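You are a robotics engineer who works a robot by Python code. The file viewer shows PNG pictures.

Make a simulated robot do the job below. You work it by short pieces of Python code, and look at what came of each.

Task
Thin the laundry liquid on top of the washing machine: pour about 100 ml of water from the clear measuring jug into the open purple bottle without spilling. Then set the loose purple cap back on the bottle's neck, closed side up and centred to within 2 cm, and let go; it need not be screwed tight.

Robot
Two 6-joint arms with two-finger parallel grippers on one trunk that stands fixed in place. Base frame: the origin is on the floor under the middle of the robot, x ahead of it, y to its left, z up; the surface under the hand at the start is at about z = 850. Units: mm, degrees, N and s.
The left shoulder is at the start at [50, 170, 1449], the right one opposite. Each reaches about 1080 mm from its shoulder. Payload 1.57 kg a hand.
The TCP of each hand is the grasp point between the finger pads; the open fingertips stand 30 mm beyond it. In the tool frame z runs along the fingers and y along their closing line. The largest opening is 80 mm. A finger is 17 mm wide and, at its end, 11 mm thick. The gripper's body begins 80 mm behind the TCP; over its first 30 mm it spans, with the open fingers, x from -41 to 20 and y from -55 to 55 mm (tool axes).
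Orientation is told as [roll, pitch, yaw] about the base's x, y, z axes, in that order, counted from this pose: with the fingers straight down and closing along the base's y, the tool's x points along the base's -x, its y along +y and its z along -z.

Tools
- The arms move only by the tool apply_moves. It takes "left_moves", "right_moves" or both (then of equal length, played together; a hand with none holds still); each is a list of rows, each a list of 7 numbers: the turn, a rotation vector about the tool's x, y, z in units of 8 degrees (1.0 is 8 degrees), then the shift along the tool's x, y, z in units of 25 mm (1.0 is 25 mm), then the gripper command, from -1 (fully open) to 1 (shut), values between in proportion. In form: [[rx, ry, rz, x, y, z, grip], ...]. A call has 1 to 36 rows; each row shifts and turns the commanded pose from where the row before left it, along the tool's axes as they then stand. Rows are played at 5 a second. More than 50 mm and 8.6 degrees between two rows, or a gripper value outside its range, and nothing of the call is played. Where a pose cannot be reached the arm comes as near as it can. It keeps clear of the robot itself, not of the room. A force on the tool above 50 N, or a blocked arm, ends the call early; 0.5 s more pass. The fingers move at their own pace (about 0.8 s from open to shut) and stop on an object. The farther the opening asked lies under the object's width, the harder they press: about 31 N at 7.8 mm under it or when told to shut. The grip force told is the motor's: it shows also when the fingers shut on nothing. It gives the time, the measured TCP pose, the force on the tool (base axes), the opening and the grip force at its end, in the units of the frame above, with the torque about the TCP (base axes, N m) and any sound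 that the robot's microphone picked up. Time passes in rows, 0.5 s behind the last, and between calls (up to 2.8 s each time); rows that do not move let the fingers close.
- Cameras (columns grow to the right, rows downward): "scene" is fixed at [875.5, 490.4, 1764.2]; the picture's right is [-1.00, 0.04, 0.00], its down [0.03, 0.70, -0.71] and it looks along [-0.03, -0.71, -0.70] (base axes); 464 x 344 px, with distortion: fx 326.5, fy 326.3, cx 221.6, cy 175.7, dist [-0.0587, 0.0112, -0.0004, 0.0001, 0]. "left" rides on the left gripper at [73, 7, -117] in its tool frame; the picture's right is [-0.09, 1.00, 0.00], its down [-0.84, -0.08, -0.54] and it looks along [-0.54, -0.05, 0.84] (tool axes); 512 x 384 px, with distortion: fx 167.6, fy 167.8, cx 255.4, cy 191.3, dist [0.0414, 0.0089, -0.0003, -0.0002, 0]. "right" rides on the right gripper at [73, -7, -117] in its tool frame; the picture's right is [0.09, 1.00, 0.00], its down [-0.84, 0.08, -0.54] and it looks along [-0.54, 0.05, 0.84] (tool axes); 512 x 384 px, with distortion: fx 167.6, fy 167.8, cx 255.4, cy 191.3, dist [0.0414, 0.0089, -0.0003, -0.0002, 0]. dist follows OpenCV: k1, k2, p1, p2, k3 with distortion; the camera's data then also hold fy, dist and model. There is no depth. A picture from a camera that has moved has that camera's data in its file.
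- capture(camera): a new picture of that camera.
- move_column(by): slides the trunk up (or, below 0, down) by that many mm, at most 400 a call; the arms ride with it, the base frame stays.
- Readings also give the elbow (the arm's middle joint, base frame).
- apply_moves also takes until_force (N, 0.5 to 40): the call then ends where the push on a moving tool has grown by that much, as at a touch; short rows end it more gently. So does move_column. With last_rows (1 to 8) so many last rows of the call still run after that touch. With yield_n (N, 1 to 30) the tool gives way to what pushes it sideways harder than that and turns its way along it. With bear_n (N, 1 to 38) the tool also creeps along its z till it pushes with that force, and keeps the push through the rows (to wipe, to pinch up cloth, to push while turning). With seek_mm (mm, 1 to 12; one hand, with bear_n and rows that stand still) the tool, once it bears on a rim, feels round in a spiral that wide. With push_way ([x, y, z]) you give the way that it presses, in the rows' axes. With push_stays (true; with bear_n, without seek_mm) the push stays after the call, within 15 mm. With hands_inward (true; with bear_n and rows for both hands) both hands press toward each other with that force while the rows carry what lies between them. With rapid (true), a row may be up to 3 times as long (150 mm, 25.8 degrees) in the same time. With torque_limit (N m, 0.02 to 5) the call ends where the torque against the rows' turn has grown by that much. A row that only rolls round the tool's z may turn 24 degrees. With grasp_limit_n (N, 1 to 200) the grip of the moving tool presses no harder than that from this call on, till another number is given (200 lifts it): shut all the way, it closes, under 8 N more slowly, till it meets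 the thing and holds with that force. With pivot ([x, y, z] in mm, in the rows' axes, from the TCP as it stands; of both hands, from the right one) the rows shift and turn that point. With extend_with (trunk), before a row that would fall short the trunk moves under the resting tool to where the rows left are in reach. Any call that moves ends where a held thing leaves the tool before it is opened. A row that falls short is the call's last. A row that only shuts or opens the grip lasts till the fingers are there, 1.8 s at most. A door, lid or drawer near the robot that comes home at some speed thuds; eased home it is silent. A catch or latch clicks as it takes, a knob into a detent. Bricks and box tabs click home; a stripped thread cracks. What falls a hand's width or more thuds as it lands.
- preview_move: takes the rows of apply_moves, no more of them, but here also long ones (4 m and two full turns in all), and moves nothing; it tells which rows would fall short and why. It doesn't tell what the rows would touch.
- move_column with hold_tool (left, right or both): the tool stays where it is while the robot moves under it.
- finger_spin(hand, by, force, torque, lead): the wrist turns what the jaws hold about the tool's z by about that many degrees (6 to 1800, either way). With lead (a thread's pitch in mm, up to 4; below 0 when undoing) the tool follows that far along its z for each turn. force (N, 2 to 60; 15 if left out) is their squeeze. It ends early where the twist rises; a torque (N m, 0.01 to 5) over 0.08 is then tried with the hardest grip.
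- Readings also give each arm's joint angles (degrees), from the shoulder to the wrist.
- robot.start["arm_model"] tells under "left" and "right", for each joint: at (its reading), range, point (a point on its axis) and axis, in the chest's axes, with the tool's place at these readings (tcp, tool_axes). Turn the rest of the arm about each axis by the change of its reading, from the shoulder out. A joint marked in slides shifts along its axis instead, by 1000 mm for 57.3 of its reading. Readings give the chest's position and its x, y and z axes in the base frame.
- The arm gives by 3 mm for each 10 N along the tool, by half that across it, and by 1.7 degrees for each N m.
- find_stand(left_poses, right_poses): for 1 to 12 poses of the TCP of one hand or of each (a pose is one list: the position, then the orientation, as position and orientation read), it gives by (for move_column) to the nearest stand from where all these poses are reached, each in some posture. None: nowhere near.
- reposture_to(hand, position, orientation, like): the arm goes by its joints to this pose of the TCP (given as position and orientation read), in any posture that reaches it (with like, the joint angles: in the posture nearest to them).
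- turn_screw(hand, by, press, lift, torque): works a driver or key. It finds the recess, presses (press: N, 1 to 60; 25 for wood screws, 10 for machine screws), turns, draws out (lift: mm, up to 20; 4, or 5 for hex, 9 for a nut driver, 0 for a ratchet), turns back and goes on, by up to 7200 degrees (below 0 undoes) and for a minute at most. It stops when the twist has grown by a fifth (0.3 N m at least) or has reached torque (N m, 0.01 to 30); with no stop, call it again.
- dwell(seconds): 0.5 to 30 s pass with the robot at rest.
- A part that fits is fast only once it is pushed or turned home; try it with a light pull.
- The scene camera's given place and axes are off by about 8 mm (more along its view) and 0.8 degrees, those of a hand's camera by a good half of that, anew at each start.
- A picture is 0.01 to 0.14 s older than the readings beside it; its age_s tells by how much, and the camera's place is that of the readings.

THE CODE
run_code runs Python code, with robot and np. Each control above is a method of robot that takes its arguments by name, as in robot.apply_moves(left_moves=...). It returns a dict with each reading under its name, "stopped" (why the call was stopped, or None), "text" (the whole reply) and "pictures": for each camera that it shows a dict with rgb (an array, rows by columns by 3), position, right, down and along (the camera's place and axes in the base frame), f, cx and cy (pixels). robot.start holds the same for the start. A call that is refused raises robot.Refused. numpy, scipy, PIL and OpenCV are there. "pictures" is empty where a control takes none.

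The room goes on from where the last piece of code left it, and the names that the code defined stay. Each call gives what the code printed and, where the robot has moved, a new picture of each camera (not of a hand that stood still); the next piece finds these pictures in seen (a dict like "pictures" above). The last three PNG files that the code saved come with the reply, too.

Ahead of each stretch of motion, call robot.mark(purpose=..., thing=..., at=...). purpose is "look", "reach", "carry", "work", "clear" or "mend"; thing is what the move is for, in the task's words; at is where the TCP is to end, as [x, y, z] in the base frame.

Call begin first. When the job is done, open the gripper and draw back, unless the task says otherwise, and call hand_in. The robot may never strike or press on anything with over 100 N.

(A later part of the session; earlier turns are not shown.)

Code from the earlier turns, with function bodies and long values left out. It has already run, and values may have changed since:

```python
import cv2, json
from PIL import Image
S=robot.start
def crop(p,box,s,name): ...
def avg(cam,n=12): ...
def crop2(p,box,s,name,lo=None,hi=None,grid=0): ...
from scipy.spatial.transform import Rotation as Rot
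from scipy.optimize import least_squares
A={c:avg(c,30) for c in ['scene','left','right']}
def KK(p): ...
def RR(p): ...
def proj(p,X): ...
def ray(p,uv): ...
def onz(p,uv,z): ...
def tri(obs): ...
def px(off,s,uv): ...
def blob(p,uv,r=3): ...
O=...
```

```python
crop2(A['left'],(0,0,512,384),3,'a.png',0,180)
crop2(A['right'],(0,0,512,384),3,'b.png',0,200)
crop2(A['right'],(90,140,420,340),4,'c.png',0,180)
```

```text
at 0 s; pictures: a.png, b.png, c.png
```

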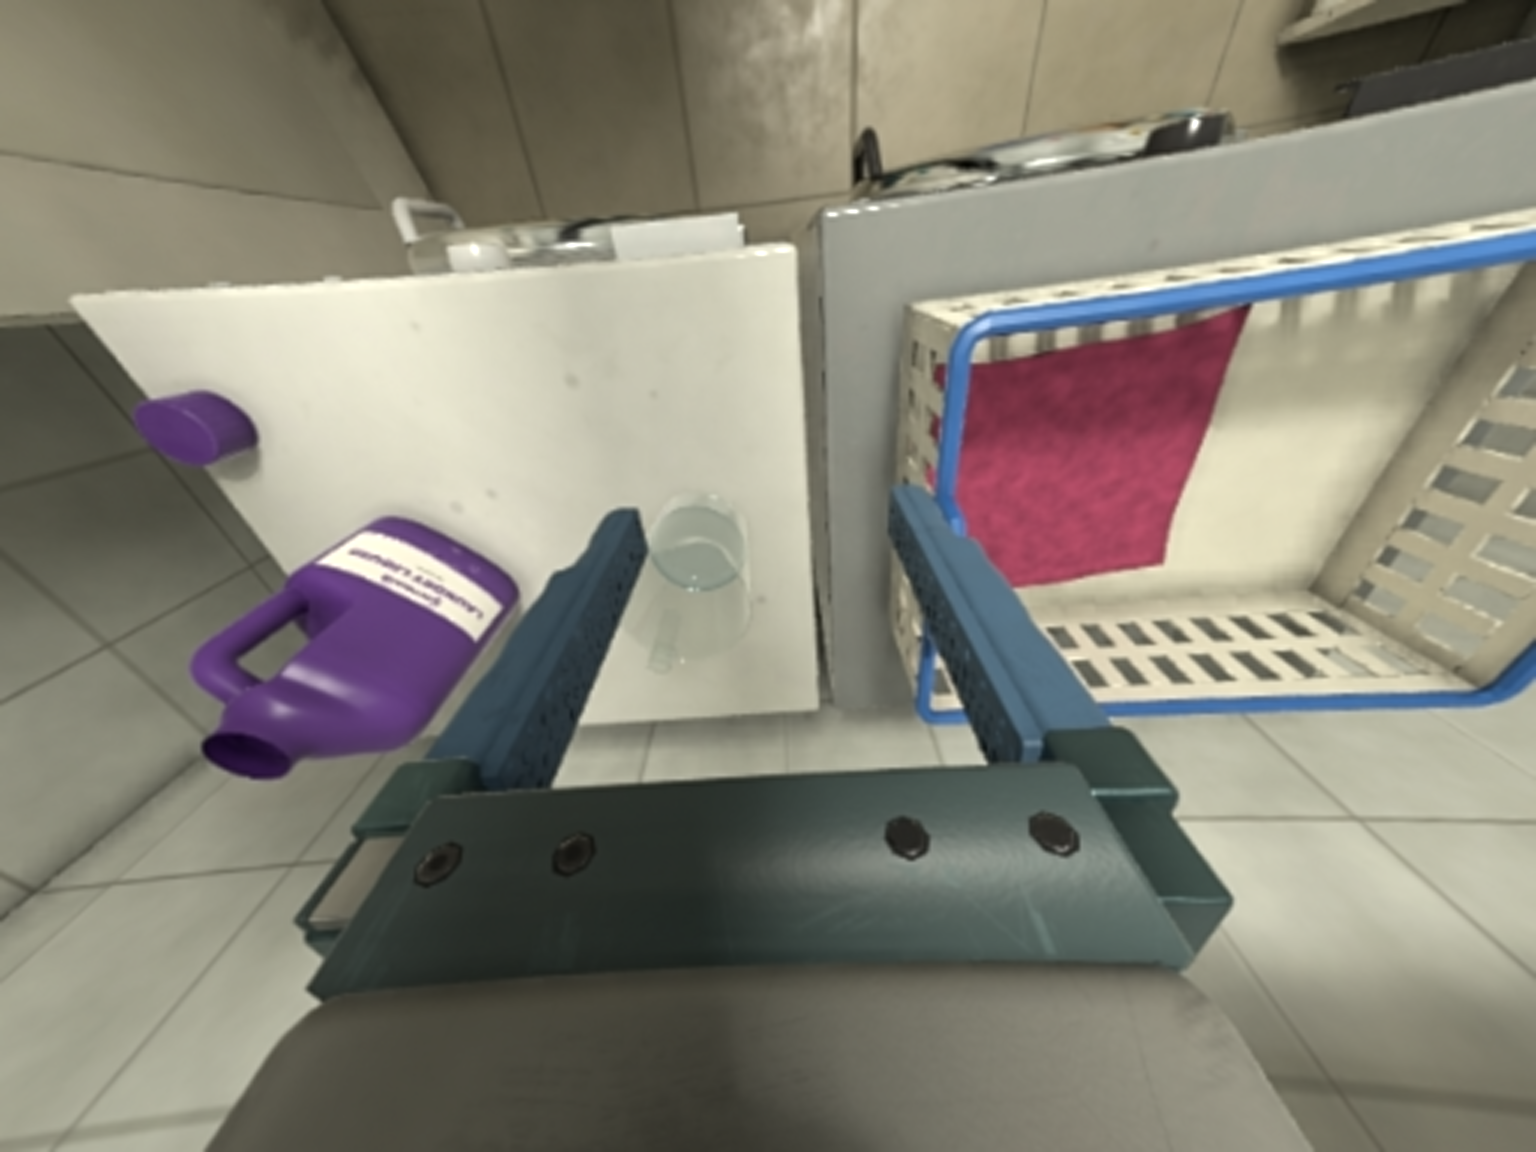

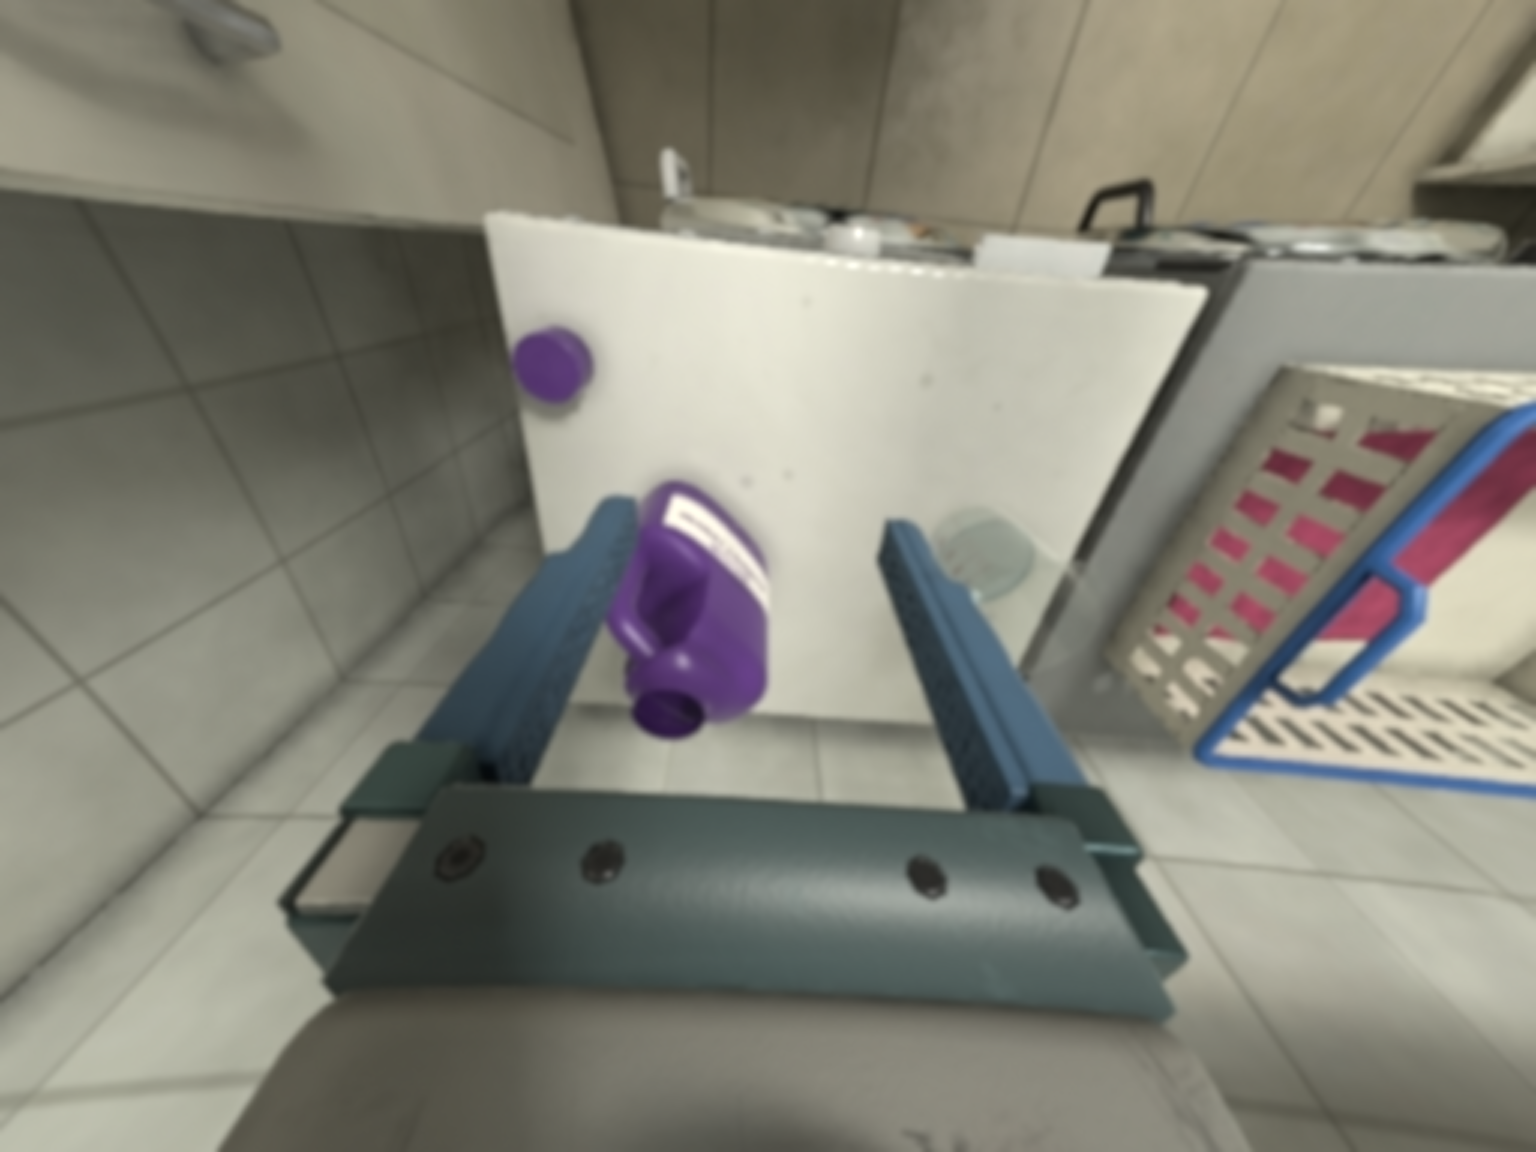

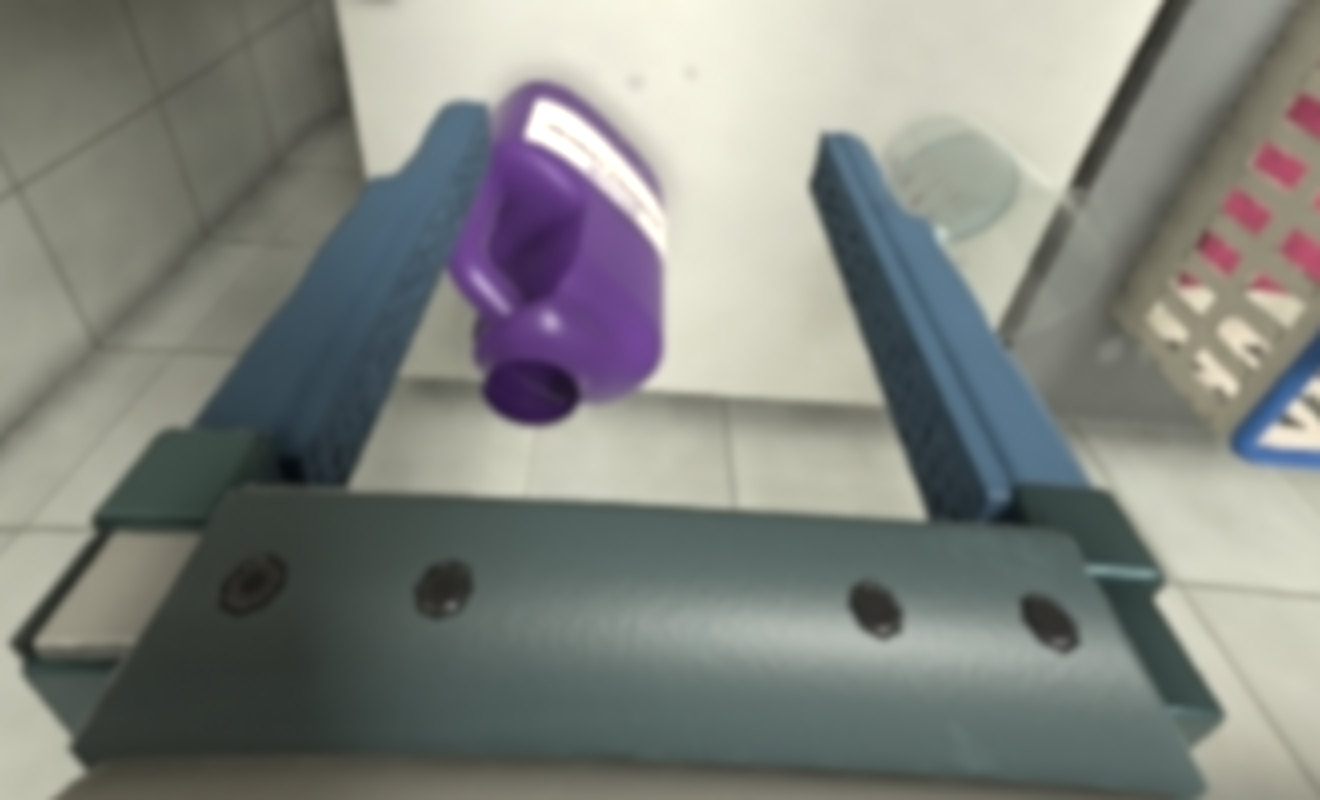

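```python
R0=np.diag([-1.,1,-1])
def Rof(o): return Rot.from_euler('xyz',o,degrees=True).as_matrix()@R0
def oof(R): return Rot.from_matrix(R@R0.T).as_euler('xyz',degrees=True)
def pose(r,h): return np.array(r[h+'_position'],float),Rof(r[h+'_orientation'])
def fix(p,d):
    q=dict(p);M=RR(p);q['position']=np.asarray(p['position'])+M.T@d[:3]
    M2=Rot.from_rotvec(np.radians(d[3:])).as_matrix()@M
    q['right'],q['down'],q['along']=M2;return q
f3=lambda uv:px((0,0),3,uv)
print('corner',tri([(A['left'],f3((42,890))),(A['right'],f3((203,815)))]))
for c,uv in [('left',(105,645)),('left',(250,565)),('right',(283,562)),('right',(188,386)),('right',(80,681)),('right',(388,497)),('right',(340,355)),('scene',(452,322)),('scene',(591,318)),('scene',(433,188)),('scene',(586,186)),('scene',(467,431)),('scene',(596,428))]:
    d=ray(A[c],f3(uv))[0];t=(-830-A[c]['position'][1])/d[1];print(c,uv,A[c]['position']+t*d)
cams=['scene','left','right']
f4=lambda uv:px((90,140),4,uv)
known=[('left','left',(8.5,-40,30),f4((489,117)),1),('left','left',(-8.5,-40,30),f4((504,176)),1),('left','left',(8.5,40,30),f4((831,89)),1),('left','left',(-8.5,40,30),f4((824,147)),1),
('right','right',(8.5,-40,30),f4((487,104)),1),('right','right',(8.5,40,30),f4((824,133)),1),('right','right',(-8.5,40,30),f4((811,187)),1),
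('scene','left',(0,50,30),px((210,110),7,(302,1306)),.7),('scene','right',(0,50,30),px((210,110),7,(186,417)),.7),('scene','right',(0,-40,30),px((210,110),7,(163,256)),1.)]
for c,h,X,uv,s in known:
    P,R=pose(S,h);print(c,h,X,proj(A[c],P+R@X)[0]-uv)
```

```text
corner (array([1325.18, -755.21,  982.29]), [array([-0.6,  0.9]), array([ 0.6, -1. ])])
left (105, 645) [1145.8  -830.    732.44]
left (250, 565) [1147.49 -830.    507.21]
right (283, 562) [1171.07 -830.    707.15]
right (188, 386) [ 933.99 -830.    706.06]
right (80, 681) [1170.11 -830.    939.53]
right (388, 497) [1171.11 -830.    479.37]
right (340, 355) [ 935.79 -830.    470.69]
scene (452, 322) [1153.57 -830.    929.71]
scene (591, 318) [ 937.07 -830.    930.32]
scene (433, 188) [1147.91 -830.   1149.92]
scene (586, 186) [ 932.95 -830.   1147.25]
scene (467, 431) [1160.43 -830.    712.59]
scene (596, 428) [ 939.99 -830.    711.32]
left left (8.5, -40, 30) [ 1.1  -1.26]
left left (-8.5, -40, 30) [ 1.23 -0.72]
left left (8.5, 40, 30) [-0.42 -1.47]
left left (-8.5, 40, 30) [0.56 0.1 ]
right right (8.5, -40, 30) [ 4.26 -4.12]
right right (8.5, 40, 30) [ 4.99 -4.01]
right right (-8.5, 40, 30) [ 4.18 -2.07]
scene left (0, 50, 30) [ 7.   -3.69]
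scene right (0, 50, 30) [ 7.31 -3.29]
scene right (0, -40, 30) [ 7.66 -2.43]
at 0 s; pictures: none, as the robot has not moved
```

```python
OB=[]
for c in O:
    for k in O[c]: OB.append((c,k,O[c][k],.25))
def add(k,s,**kw):
    for c,uv in kw.items(): OB.append((c,k,uv,s))
add('neck',.5,scene=px((135,155),11,(321,188)),left=px((40,120),7,(299,923)),right=px((160,100),7,(440,964)))
add('cap',.5,scene=px((135,155),11,(936,355)),left=px((40,120),7,(136,171)),right=px((160,100),7,(160,157)))
add('FL',.7,left=f3((797,243)),right=f3((1208,290)));add('FR',1,left=f3((70,298)),right=f3((485,213)))
add('rc',.7,left=f3((42,890)),right=f3((203,815)))
add('w1',.5,left=f3((105,645)),right=f3((283,562)),scene=f3((467,431)))
add('w2',.5,left=f3((250,565)),right=f3((388,497)));add('w3',.5,right=f3((188,386)),scene=f3((596,428)));add('w4',.5,right=f3((80,681)),scene=f3((452,322)))
add('l1',.4,scene=px((135,155),11,(263,746)),left=px((40,120),7,(832,658)));add('l2',.4,scene=px((135,155),11,(288,873)),left=px((40,120),7,(892,577)))
keys=sorted({o[1] for o in OB})
X0={k:tri([(A[c],uv) for c,kk,uv,s in OB if kk==k])[0] for k in keys}
scr={'left':[(224,592),(405,578),(849,557),(1046,551)],'right':[(253,584),(444,588),(876,609),(1050,621)]}
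def res(q,v=False):
    D={c:q[6*i:6*i+6] for i,c in enumerate(cams)};C={c:fix(A[c],D[c]) for c in cams}
    zt=q[18];sx,sy1,sy2,sz=q[19:23];X={k:q[23+3*i:26+3*i] for i,k in enumerate(keys)}
    r=[]
    for c in cams:
        s=1 if c=='scene' else .55
        r+=list(D[c][:3]/(7*s))+list(D[c][3:]/(.7*s))
    r.append((zt-850)/3)
    for k in keys:
        if k[0]=='s' or k in('FL','FR'): r.append((X[k][2]-zt)/(.3 if k[0]=='s' else 3))
    wy=np.mean([X[k][1] for k in keys if k[0]=='w'])
    r+=[(X['w1'][0]-X['w2'][0])/1,(X['w1'][0]-X['w4'][0])/1,(X['w1'][2]-X['w3'][2])/1,(X['w1'][1]-X['w2'][1])/1,(X['w1'][1]-X['w4'][1])/1]
    for c,k,uv,s in OB:
        e=proj(C[c],X[k])[0]-uv;r+=list(e/s)
        if v and abs(e).max()>.5:print(c,k,e)
    for c,h,Y,uv,s in known:
        P,R=pose(S,h);e=proj(C[c],P+R@Y)[0]-uv;r+=list(e/s)
        if v:print(c,h,Y,e)
    for h in scr:
        P,R=pose(S,h)
        for y,uv in zip((-sy2,-sy1,sy1,sy2),scr[h]):
            e=proj(C[h],P+R@[sx,y,sz])[0]-f4(uv);r+=list(e/.8)
            if v:print('scr',h,e)
    if v:return D,C,X
    return np.array(r)
q0=np.r_[np.zeros(18),850,20,22,40,-72,np.concatenate([X0[k] for k in keys])]
sol=least_squares(res,q0,loss='soft_l1');D,C,X=res(sol.x,True);print(D,sol.x[18:23],sol.cost)
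for k in X:print(k,X[k])
cov=np.linalg.inv(sol.jac.T@sol.jac);print(np.sqrt(np.diag(cov))[:23]);i=23+3*keys.index('neck');print(np.sqrt(np.diag(cov))[i:i+3])
```

```text
left FR [-0.54 -0.24]
right FR [0.44 0.58]
scene w1 [0.54 0.  ]
right w2 [ 0.19 -0.56]
left left (8.5, -40, 30) [ 0.57 -0.41]
left left (-8.5, -40, 30) [0.76 0.1 ]
left left (8.5, 40, 30) [-0.93 -0.58]
left left (-8.5, 40, 30) [0.15 1.  ]
right right (8.5, -40, 30) [ 0.96 -0.21]
right right (8.5, 40, 30) [-0.18 -0.54]
right right (-8.5, 40, 30) [-0.6   0.85]
scene left (0, 50, 30) [0.35 0.13]
scene right (0, 50, 30) [ 0.03 -1.05]
scene right (0, -40, 30) [ 0.28 -0.41]
scr left [ 0.17 -0.1 ]
scr left [-0.07  0.13]
scr left [-0.06 -0.09]
scr left [-0.07  0.12]
scr right [-0.07 -0.17]
scr right [-0.04 -0.04]
scr right [-0.07 -0.03]
scr right [0.18 0.18]
{'scene': array([ 0.58, -4.05,  5.85, -0.13, -1.26, -0.21]), 'left': array([ 2.05, -0.5 ,  0.24, -0.13,  0.51,  0.1 ]), 'right': array([ 3.37, -3.1 , -3.72,  0.05, -0.19, -0.16])} [847.58  18.15  18.57  33.89 -86.17] 13.691283195300215
FL [721.57 198.73 845.21]
FR [ 720.87 -395.13  846.01]
cap [ 819.91 -350.62  886.19]
l1 [1022.18 -144.14  953.71]
l2 [1022.27 -144.76  894.66]
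neck [ 994.92 -218.46 1098.95]
rc [1304.38 -734.72  994.25]
s1 [ 921.11 -176.7   847.58]
s2 [ 909.74 -134.67  847.59]
s3 [806.97 -16.23 847.58]
s4 [824.85  57.11 847.61]
s5 [1071.45  134.43  847.56]
s7 [ 753.15 -136.34  847.58]
w1 [1097.76 -727.42  802.52]
w2 [1097.86 -727.43  604.37]
w3 [ 897.31 -725.75  802.44]
w4 [1097.55 -727.47  999.79]
[3.4  3.04 3.23 0.18 0.23 0.22 0.65 0.75 1.41 0.21 0.14 0.15 0.48 0.78 1.44 0.21 0.19 0.15 1.9  3.67 1.21 2.2  2.15]
[1.69 1.57 1.82]
at 0 s; pictures: none, as the robot has not moved
```

```python
def circ(c,r,n=120):
    a=np.linspace(0,2*np.pi,n);return np.c_[c[0]+r*np.cos(a),c[1]+r*np.sin(a),np.full(n,c[2])]
def fitc(obs,q0,z=None):
    def f(q):
        r=[]
        for p,uv in obs:
            W=onz(p,uv,q[2] if z is None else z);r+=list(np.hypot(W[:,0]-q[0],W[:,1]-q[1])-q[3])
        return np.array(r)
    s=least_squares(f,q0);return s.x,s.fun
fs=lambda uv:px((130,255),14,uv);fl=lambda uv:px((195,155),13,uv);fr=lambda uv:px((295,155),13,uv)
print('water',fitc([(C['scene'],fs([(620,402),(750,432),(850,560),(490,445),(400,530),(350,640),(590,900),(700,870),(480,875),(790,810)])),(C['left'],fl([(470,178),(590,205),(690,350),(660,478),(500,547),(380,515),(290,395),(340,235)])),(C['right'],fr([(470,230),(350,280),(650,380),(580,520),(450,592)]))],[980,70,900,45]))
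print('rim',fitc([(C['scene'],fs([(600,108),(450,145),(330,220),(750,160),(850,265),(238,430),(260,540),(360,675),(520,722)])),(C['left'],fl([(728,630),(690,740),(600,812),(480,842),(260,790),(175,715),(690,520)]))],[980,70,990,55]))
print('base',fitc([(C['scene'],fs([(600,980),(700,960),(800,890),(490,950)])),(C['left'],fl([(480,115),(380,140),(600,145)])),(C['right'],fr([(390,175),(280,210),(215,290)]))],[980,70,850,45],849))
print('handle top outer',tri([(C['scene'],fs((135,240))),(C['left'],fl((322,895)))]))
print('rim glint',tri([(C['scene'],fs((310,243))),(C['left'],fl((422,850)))]))
print('spout',tri([(C['scene'],fs((870,590))),(C['left'],fl((525,320))),(C['right'],fr((790,440)))]))
print('neck',fitc([(C['scene'],px((135,155),11,[(335,121),(416,178),(310,254),(227,197),(260,143),(385,228)])),(C['left'],px((40,120),7,[(192,902),(250,870),(340,888),(404,945),(345,977),(250,957)])),(C['right'],px((160,100),7,[(356,960),(435,907),(524,968),(445,1022)]))],[995,-218,1100,22]))
print('cap',fitc([(C['scene'],px((135,155),11,[(936,297),(1018,352),(938,412),(855,360)])),(C['left'],px((40,120),7,[(34,128),(80,95),(160,125),(229,205),(185,247),(90,210)])),(C['right'],px((160,100),7,[(76,145),(140,72),(242,165),(175,241),(105,212)]))],[820,-350,887,26]))
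print('capbase',fitc([(C['scene'],px((135,155),11,[(938,494),(1000,472),(875,470)])),(C['left'],px((40,120),7,[(190,72),(270,103),(322,180)])),(C['right'],px((160,100),7,[(180,62),(240,92),(264,155)]))],[820,-350,850,26]))
```

```text
water (array([973.69,  79.09, 890.17,  50.5 ]), array([ 0.94,  0.65, -0.82, -0.13, -0.53,  0.74,  0.71, -0.3 ,  0.27,  0.19,  0.35,  0.85, -2.15, -1.03,  0.05,  0.72, -1.27, -2.09,  3.12, -1.08, -0.15,
        0.05,  0.9 ]))
rim (array([972.83,  80.05, 992.02,  58.79]), array([ 1.46, -0.46,  0.31, -0.72, -0.97, -0.87, -1.41,  0.88,  1.26,  0.53,  0.25, -0.17, -0.48,  0.39,  0.79, -0.78]))
base (array([974.02,  79.85, 849.38,  49.31]), array([ 0.55,  0.16, -0.17,  0.41, -0.34,  2.23, -1.8 , -0.18,  1.34, -2.2 ]))
handle top outer (array([1056.62,   36.73,  977.83]), [array([0.1, 0.3]), array([-0.2,  0.1])])
rim glint (array([1013.09,   69.13, 1019.42]), [array([0.8, 2.7]), array([-2.2,  1.6])])
spout (array([920.44, 105.97, 969.25]), [array([-1. , -0.8]), array([0.4, 0.6]), array([ 0.7, -1.6])])
neck (array([ 995.17, -218.35, 1099.53,   25.23]), array([ 1.58,  0.83, -0.42, -1.01,  0.1 , -0.73, -0.23, -0.23,  0.44,  1.7 , -0.13, -0.58, -0.29, -0.86, -0.17,  0.01]))
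cap (array([ 820.57, -350.28,  888.25,   27.81]), array([-0.01, -0.17, -2.02, -0.42, -1.46,  0.09, -0.27,  0.21,  0.19, -0.73,  0.3 ,  1.19,  1.9 , -0.39,  1.59]))
capbase (array([ 819.82, -351.04,  846.74,   26.57]), array([-0.44,  0.16, -0.33, -0.02, -0.06,  0.79, -0.1 ,  0.27, -0.26]))
at 0 s; pictures: none, as the robot has not moved
```

```python
for kw in [dict(left_moves=[[0,0,0,0,0,.1,-1]]*8),dict(left_moves=[[0,0,0,0,0,-.1,-1]]*4),dict(left_moves=[[0,0,0,0,0,.4,-1]]*6,right_moves=[[0,0,0,0,0,.4,-1]]*6),dict(left_moves=[[0,0,0,-1,0,0,-1]]*7),dict(left_moves=[[0,0,0,0,0,1,-1]]*6,extend_with='trunk')]:
    try: print(robot.preview_move(**kw))
    except Exception as e: print('ERR',e)
print([m for m in dir(robot) if not m.startswith('_')])
print(robot.find_stand(left_poses=[[950,30,970,0,-45,0]]))
# shelf and basket
print('basket',tri([(C['left'],f3((925,720))),(C['right'],f3((1198,760)))]))
for z in (1300,1350,1400,1450,1500): print(z,onz(C['scene'],f3([(358,345),(88,352),(160,1028)]),z))
```

```text
{'stopped': None, 'text': "left hand would fall short: row 2, 5, 7 (row 2: the arm can't take that pose from this posture; short by 5.0 mm and 0.0 degrees; no clear posture reaches the last pose from here; with extend_with the robot looks for a place from which the rows are in reach)", 'left hand would fall short': "row 2, 5, 7 (row 2: the arm can't take that pose from this posture; short by 5.0 mm and 0.0 degrees; no clear posture reaches the last pose from here; with extend_with the robot looks for a place from which the rows are in reach)", 'pictures': {}}
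{'stopped': None, 'text': "left hand would fall short: row 4 (row 4: the arm can't take that pose from this posture; short by 5.0 mm and 0.0 degrees; no clear posture reaches the last pose from here; with extend_with the robot looks for a place from which the rows are in reach)", 'left hand would fall short': "row 4 (row 4: the arm can't take that pose from this posture; short by 5.0 mm and 0.0 degrees; no clear posture reaches the last pose from here; with extend_with the robot looks for a place from which the rows are in reach)", 'pictures': {}}
{'stopped': None, 'text': "left hand would fall short: row 1, 2, 3, 4, 5, 6 (row 1: the arm can't take that pose from this posture; short by 10.0 mm and 0.0 degrees; no clear posture reaches the last pose from here; with extend_with the robot looks for a place from which the rows are in reach)\nright hand would fall short: row 1, 2, 3, 4, 5, 6 (row 1: the arm can't take that pose from this posture; short by 10.0 mm and 0.0 degrees; no clear posture reaches the last pose from here; with extend_with the robot looks for a place from which the rows are in reach)", 'left hand would fall short': "row 1, 2, 3, 4, 5, 6 (row 1: the arm can't take that pose from this posture; short by 10.0 mm and 0.0 degrees; no clear posture reaches the last pose from here; with extend_with the robot looks for a place from which the rows are in reach)", 'right hand would fall short': "row 1, 2, 3, 4, 5, 6 (row 1: the arm can't take that pose from this posture; short by 10.0 mm and 0.0 degrees; no clear posture reaches the last pose from here; with extend_with the robot looks for a place from which the rows are in reach)", 'pictures': {}}
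{'stopped': None, 'text': 'left hand would fall short: row 6, 7 (row 6: joint 2, 3 at its end (1 is at the shoulder); short by 20.0 mm and 0.0 degrees; no clear posture reaches the last pose from here; with extend_with the robot looks for a place from which the rows are in reach)', 'left hand would fall short': 'row 6, 7 (row 6: joint 2, 3 at its end (1 is at the shoulder); short by 20.0 mm and 0.0 degrees; no clear posture reaches the last pose from here; with extend_with the robot looks for a place from which the rows are in reach)', 'pictures': {}}
{'stopped': None, 'text': "left hand would fall short: row 1, 2, 3, 4, 5, 6 (row 1: the arm can't take that pose from this posture; short by 25.0 mm and 0.0 degrees; the last pose is in reach with the trunk moved by -150.0 mm; with extend_with the robot looks for a place from which the rows are in reach)", 'left hand would fall short': "row 1, 2, 3, 4, 5, 6 (row 1: the arm can't take that pose from this posture; short by 25.0 mm and 0.0 degrees; the last pose is in reach with the trunk moved by -150.0 mm; with extend_with the robot looks for a place from which the rows are in reach)", 'pictures': {}}
['Refused', 'start']
{'stopped': None, 'text': 'by: None', 'by': None, 'pictures': {}}
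basket (array([1109.91,  290.32, 1010.45]), [array([0., 0.]), array([-0., -0.])])
1300 [[1084.91 -220.35 1300.  ]
 [1312.37 -222.91 1300.  ]
 [1087.19  321.98 1300.  ]]
1350 [[1062.2  -144.35 1350.  ]
 [1265.1  -146.63 1350.  ]
 [1064.24  339.42 1350.  ]]
1400 [[1039.49  -68.35 1400.  ]
 [1217.82  -70.35 1400.  ]
 [1041.28  356.85 1400.  ]]
1450 [[1016.78    7.66 1450.  ]
 [1170.55    5.93 1450.  ]
 [1018.32  374.29 1450.  ]]
1500 [[ 994.07   83.66 1500.  ]
 [1123.27   82.21 1500.  ]
 [ 995.37  391.72 1500.  ]]
at 0 s; pictures: scene
```

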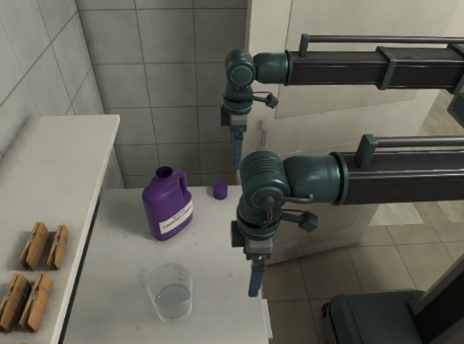

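```python
LW=220.
SH={'left':np.array([49.3,169.4]),'right':np.array([49.3,-170.6])}
def Rz(a): return Rot.from_euler('z',a,degrees=True).as_matrix()
def Ry(a): return Rot.from_euler('y',a,degrees=True).as_matrix()
def Rx(a): return Rot.from_euler('x',a,degrees=True).as_matrix()
def wrist(P,R): return P-LW*R[:,2]
def ease(n): 
    t=np.arange(1,n+1)/n; return t*t*(3-2*t)
def slerp(Ra,Rb,t): return Ra@Rot.from_rotvec(Rot.from_matrix(Ra.T@Rb).as_rotvec()*t).as_matrix()
def rows_of(P,R,poses,g):
    out=[];g=np.broadcast_to(g,(len(poses),))
    for (P2,R2),gg in zip(poses,g):
        out.append([float(x) for x in np.r_[np.degrees(Rot.from_matrix(R.T@R2).as_rotvec())/8,R.T@(P2-P)/25,gg]]);P,R=P2,R2
    return out
def planar(P,R,Wxy,R2,n):
    W=wrist(P,R);W2=np.r_[Wxy[:2],W[2]];o=[]
    for t in ease(n):
        Rt=slerp(R,R2,t);o.append((W+(W2-W)*t+LW*Rt[:,2],Rt))
    return o
def gw(w): return 1-2*w/80
def grasp_pose(c,az,lean,r,z,cone=3.8):
    n=Rz(az)@Ry(cone)@[1,0,0];up=Rz(az)@Ry(cone)@[0,0,1];t=Rz(az)@[0,1,0]
    zz=np.sin(np.radians(lean))*t-np.cos(np.radians(lean))*up;y=-n;x=np.cross(y,zz)
    return np.r_[c[:2],z]+Rz(az)@[r,0,0],np.c_[x,y,zz]
JC=np.array([973.5,79.6,848.])
Pg,Rg=grasp_pose(JC,288,25,54,963)
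Wg=wrist(Pg,Rg);print(Pg,oof(Rg),Wg,np.linalg.norm(Wg[:2]-SH['right']))
cur=S
Pr,Rr=pose(cur,'right');Pl,Rl=pose(cur,'left')
n=12
rr=rows_of(Pr,Rr,planar(Pr,Rr,Wg,Rg,n),gw(36))
ll=rows_of(Pl,Rl,planar(Pl,Rl,[614,170],Rof([0,-55,0]),n),-1)
print(np.array(rr));print(robot.preview_move(left_moves=ll,right_moves=rr)['text'])
print('door',tri([(C['scene'],f3((786,368))),(C['right'],f3((225,55)))]), onz(C['scene'],f3([(805,795),(1082,728)]),0))
```

```text
[990.19  28.24 963.  ] [  4.19 -24.94  16.23] [ 905.84  -13.06 1161.95] 870.9129414233761
[[-0.02 -0.06 -0.04 -0.16  0.15 -0.    0.1 ]
 [-0.05 -0.17 -0.11 -0.45  0.4   0.    0.1 ]
 [-0.08 -0.25 -0.17 -0.68  0.6   0.01  0.1 ]
 [-0.1  -0.31 -0.22 -0.87  0.75  0.04  0.1 ]
 [-0.11 -0.35 -0.25 -1.    0.83  0.07  0.1 ]
 [-0.12 -0.38 -0.26 -1.08  0.86  0.12  0.1 ]
 [-0.12 -0.38 -0.26 -1.1   0.83  0.16  0.1 ]
 [-0.11 -0.35 -0.25 -1.05  0.76  0.2   0.1 ]
 [-0.1  -0.31 -0.22 -0.93  0.65  0.21  0.1 ]
 [-0.08 -0.25 -0.17 -0.75  0.5   0.19  0.1 ]
 [-0.05 -0.17 -0.11 -0.5   0.32  0.14  0.1 ]
 [-0.02 -0.06 -0.04 -0.18  0.11  0.06  0.1 ]]
every row is in reach
door (array([ 708.81, -252.42, 1241.25]), [array([1.5, 0.3]), array([ 2.1, 13.8])]) [[ 508.7  -529.3    -0.  ]
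 [-119.65 -653.88    0.  ]]
at 0 s; pictures: scene
```

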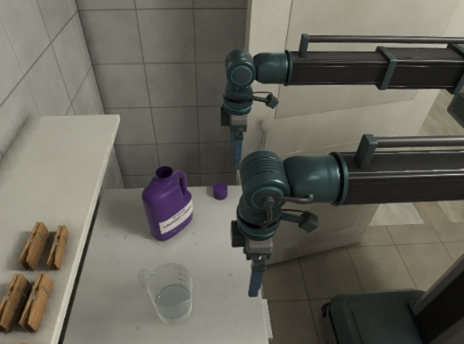

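```python
robot.mark(purpose='reach',thing='clear measuring jug',at=[float(x) for x in Pg])
r1=robot.apply_moves(left_moves=ll,right_moves=rr);print(r1['text'])
LOG=[(S,A)]
def shot(r,n=16,cs=cams):
    a={c:avg(c,n) for c in cs};LOG.append((r,a));return {c:fix(a[c],D[c]) for c in cs}
LOG.append((r1,r1['pictures']))
if r1['stopped'] is None and np.linalg.norm(np.array(r1['right_position'][:2])-Pg[:2])<8:
    cur=robot.move_column(by=float(Pg[2]+85-r1['right_position'][2]));print(cur['text'])
    B=shot(cur)
    crop2(B['right'],(0,0,512,384),3,'a.png',40,200)
    crop2(B['left'],(0,0,512,384),3,'b.png',0,200)
```

```text
clock: 3.6
left_position: [792.9, 169.0, 1321.9]
left_orientation: [-0.3, -55.2, 0.3]
left_force: [0.3, 0.9, -0.6]
left_torque: [-0.03, 0.01, 0.02]
left_width: 79.9
left_finger_force: 0.1
left_joint angles: [-0.1, 0.0, 3.3, 5.8, 0.1, -34.7, 0.1]
left_elbow: [508.5, 170.5, 1449.9]
right_position: [990.8, 28.2, 1247.8]
right_orientation: [3.9, -25.1, 16.2]
right_force: [0.6, 0.1, -0.1]
right_torque: [0.02, -0.01, -0.02]
right_width: 36.1
right_finger_force: 0.1
right_joint angles: [-10.5, 0.0, 13.2, 13.6, 7.0, -65.5, -8.2]
right_elbow: [805.3, -32.0, 1449.2]
left joints allow a turn about the tool's z of: [170.0, -170.0]
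right joints allow a turn about the tool's z of: [180.0, -160.0]
trunk travel left (down, up): [-954.0, 16.0]
chest position: [1.6, -0.2, 1449.5]
chest axes: [[1.0, 0.0, -0.0017], [0.0, 1.0, -0.0002], [0.0017, 0.0002, 1.0]]
clock: 6.5
left_position: [791.1, 169.5, 1122.7]
left_orientation: [-0.3, -55.2, 0.3]
left_force: [0.4, 0.0, -0.2]
left_torque: [0.0, -0.01, 0.01]
left_width: 79.9
left_finger_force: 0.1
left_joint angles: [-0.1, 0.0, 3.3, 5.8, 0.1, -34.7, 0.1]
left_elbow: [510.9, 172.4, 1248.5]
right_position: [989.8, 28.3, 1049.5]
right_orientation: [3.9, -25.1, 16.2]
right_force: [0.4, 0.0, 0.3]
right_torque: [-0.01, -0.01, 0.02]
right_width: 36.1
right_finger_force: 0.0
right_joint angles: [-10.4, 0.0, 13.3, 13.5, 7.0, -65.5, -8.2]
right_elbow: [805.5, -33.0, 1248.9]
trunk travel left (down, up): [-754.0, 216.0]
chest position: [2.2, 1.0, 1249.7]
chest axes: [[1.0, 0.0, -0.0017], [0.0, 1.0, -0.0003], [0.0017, 0.0003, 1.0]]
at 6 s; pictures: scene, right, left, a.png, b.png
```

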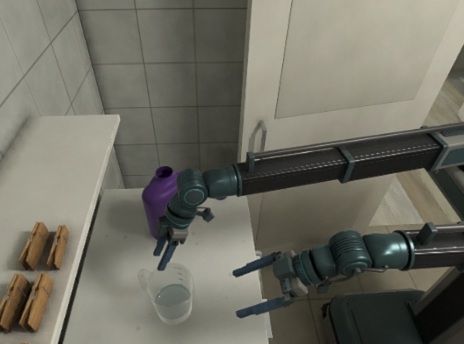

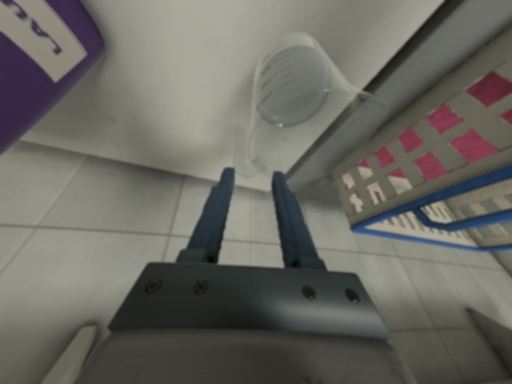

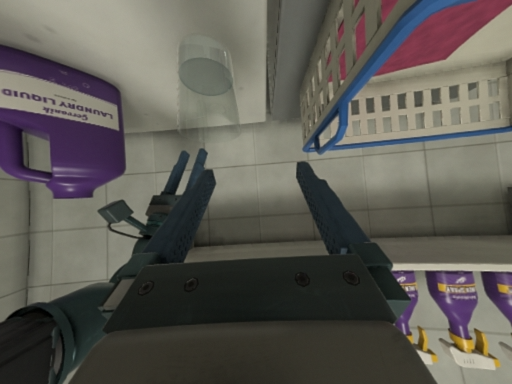

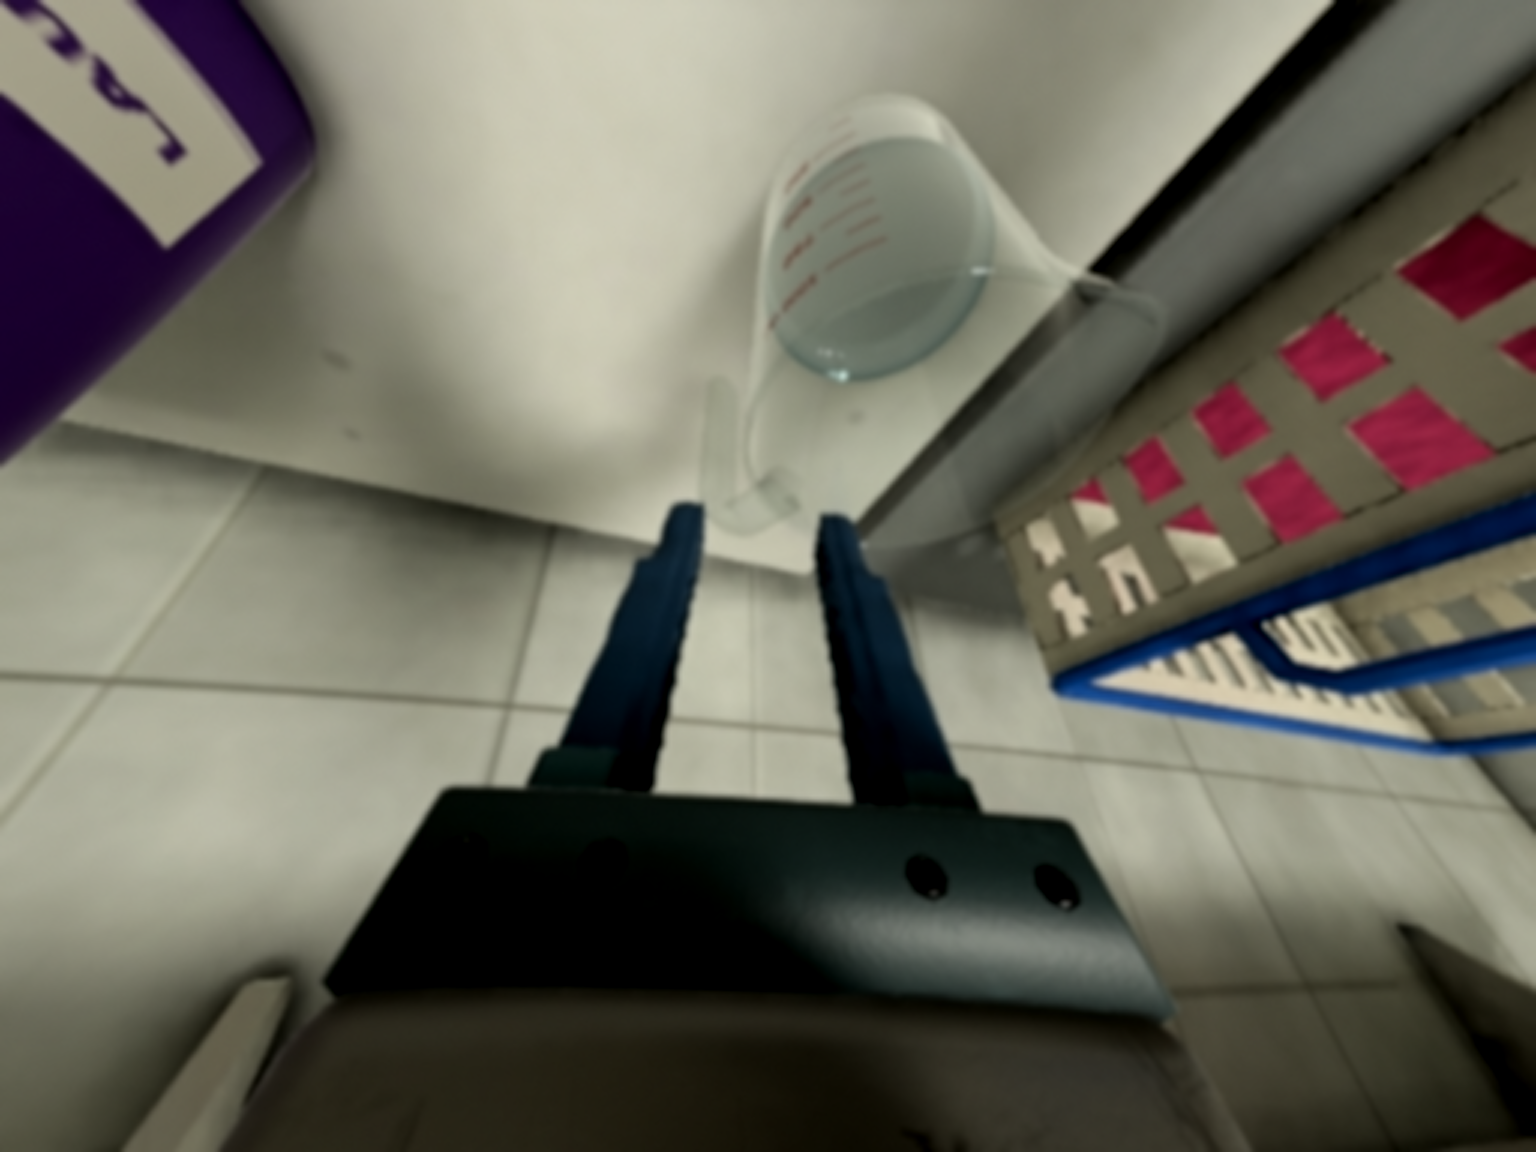

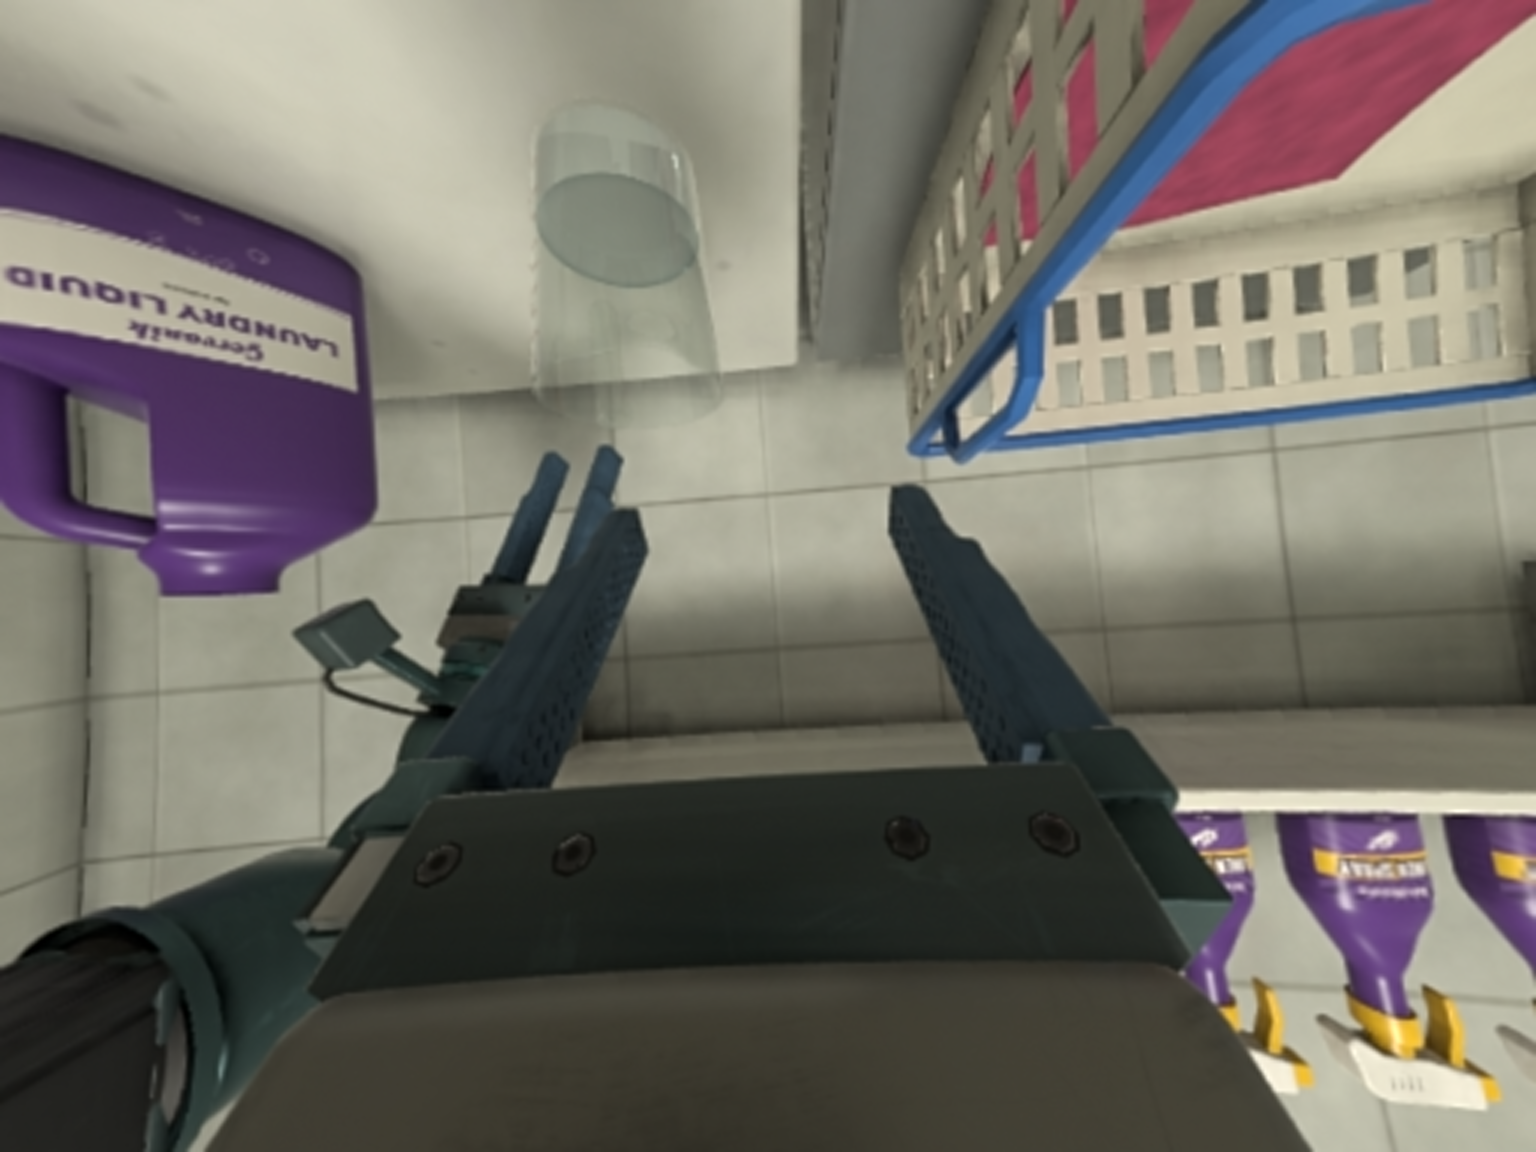

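```python
LOG.pop();B=shot(cur,40)
def hp(p,sig=6,gain=5):
    a=np.asarray(p['rgb']).astype(np.float32);m=cv2.medianBlur(a.astype(np.uint8),2*sig+1).astype(np.float32);m=cv2.GaussianBlur(m,(0,0),1.5)
    q=dict(p);q['rgb']=np.clip(m*.5+70+(a-m)*gain,0,255);return q
def over(p,box,s,name,curves=(),pts=(),lo=None,hi=None):
    a=np.ascontiguousarray(crop2(p,box,s,None,lo,hi))
    T=lambda X:((proj(p,X)-box[:2]+.5)*s-.5)
    for c in curves:
        for u in T(c):
            if np.all(np.abs(u)<5000):cv2.circle(a,tuple(int(round(x)) for x in u),1,(255,0,0),-1)
    for c in pts:
        for u in T(c):
            if np.all(np.abs(u)<5000):cv2.circle(a,tuple(int(round(x)) for x in u),4,(0,255,0),1)
    Image.fromarray(a).save(name)
cv=[circ([973.5,79.6,990],58.5,60),circ([973.5,79.6,890],50.5,60),circ([973.5,79.6,848],49,60)]
pt=[X['s5'],X['l1'],X['l2'],[1056.6,36.7,977.8]]
over(hp(B['right']),(220,20,400,190),7,'a.png',cv,pt)
over(hp(B['left']),(160,20,260,160),8,'b.png',cv,pt)
crop2(B['right'],(245,28,315,118),13,'c.png',90,180)
```

```text
at 6 s; pictures: a.png, b.png, c.png
```

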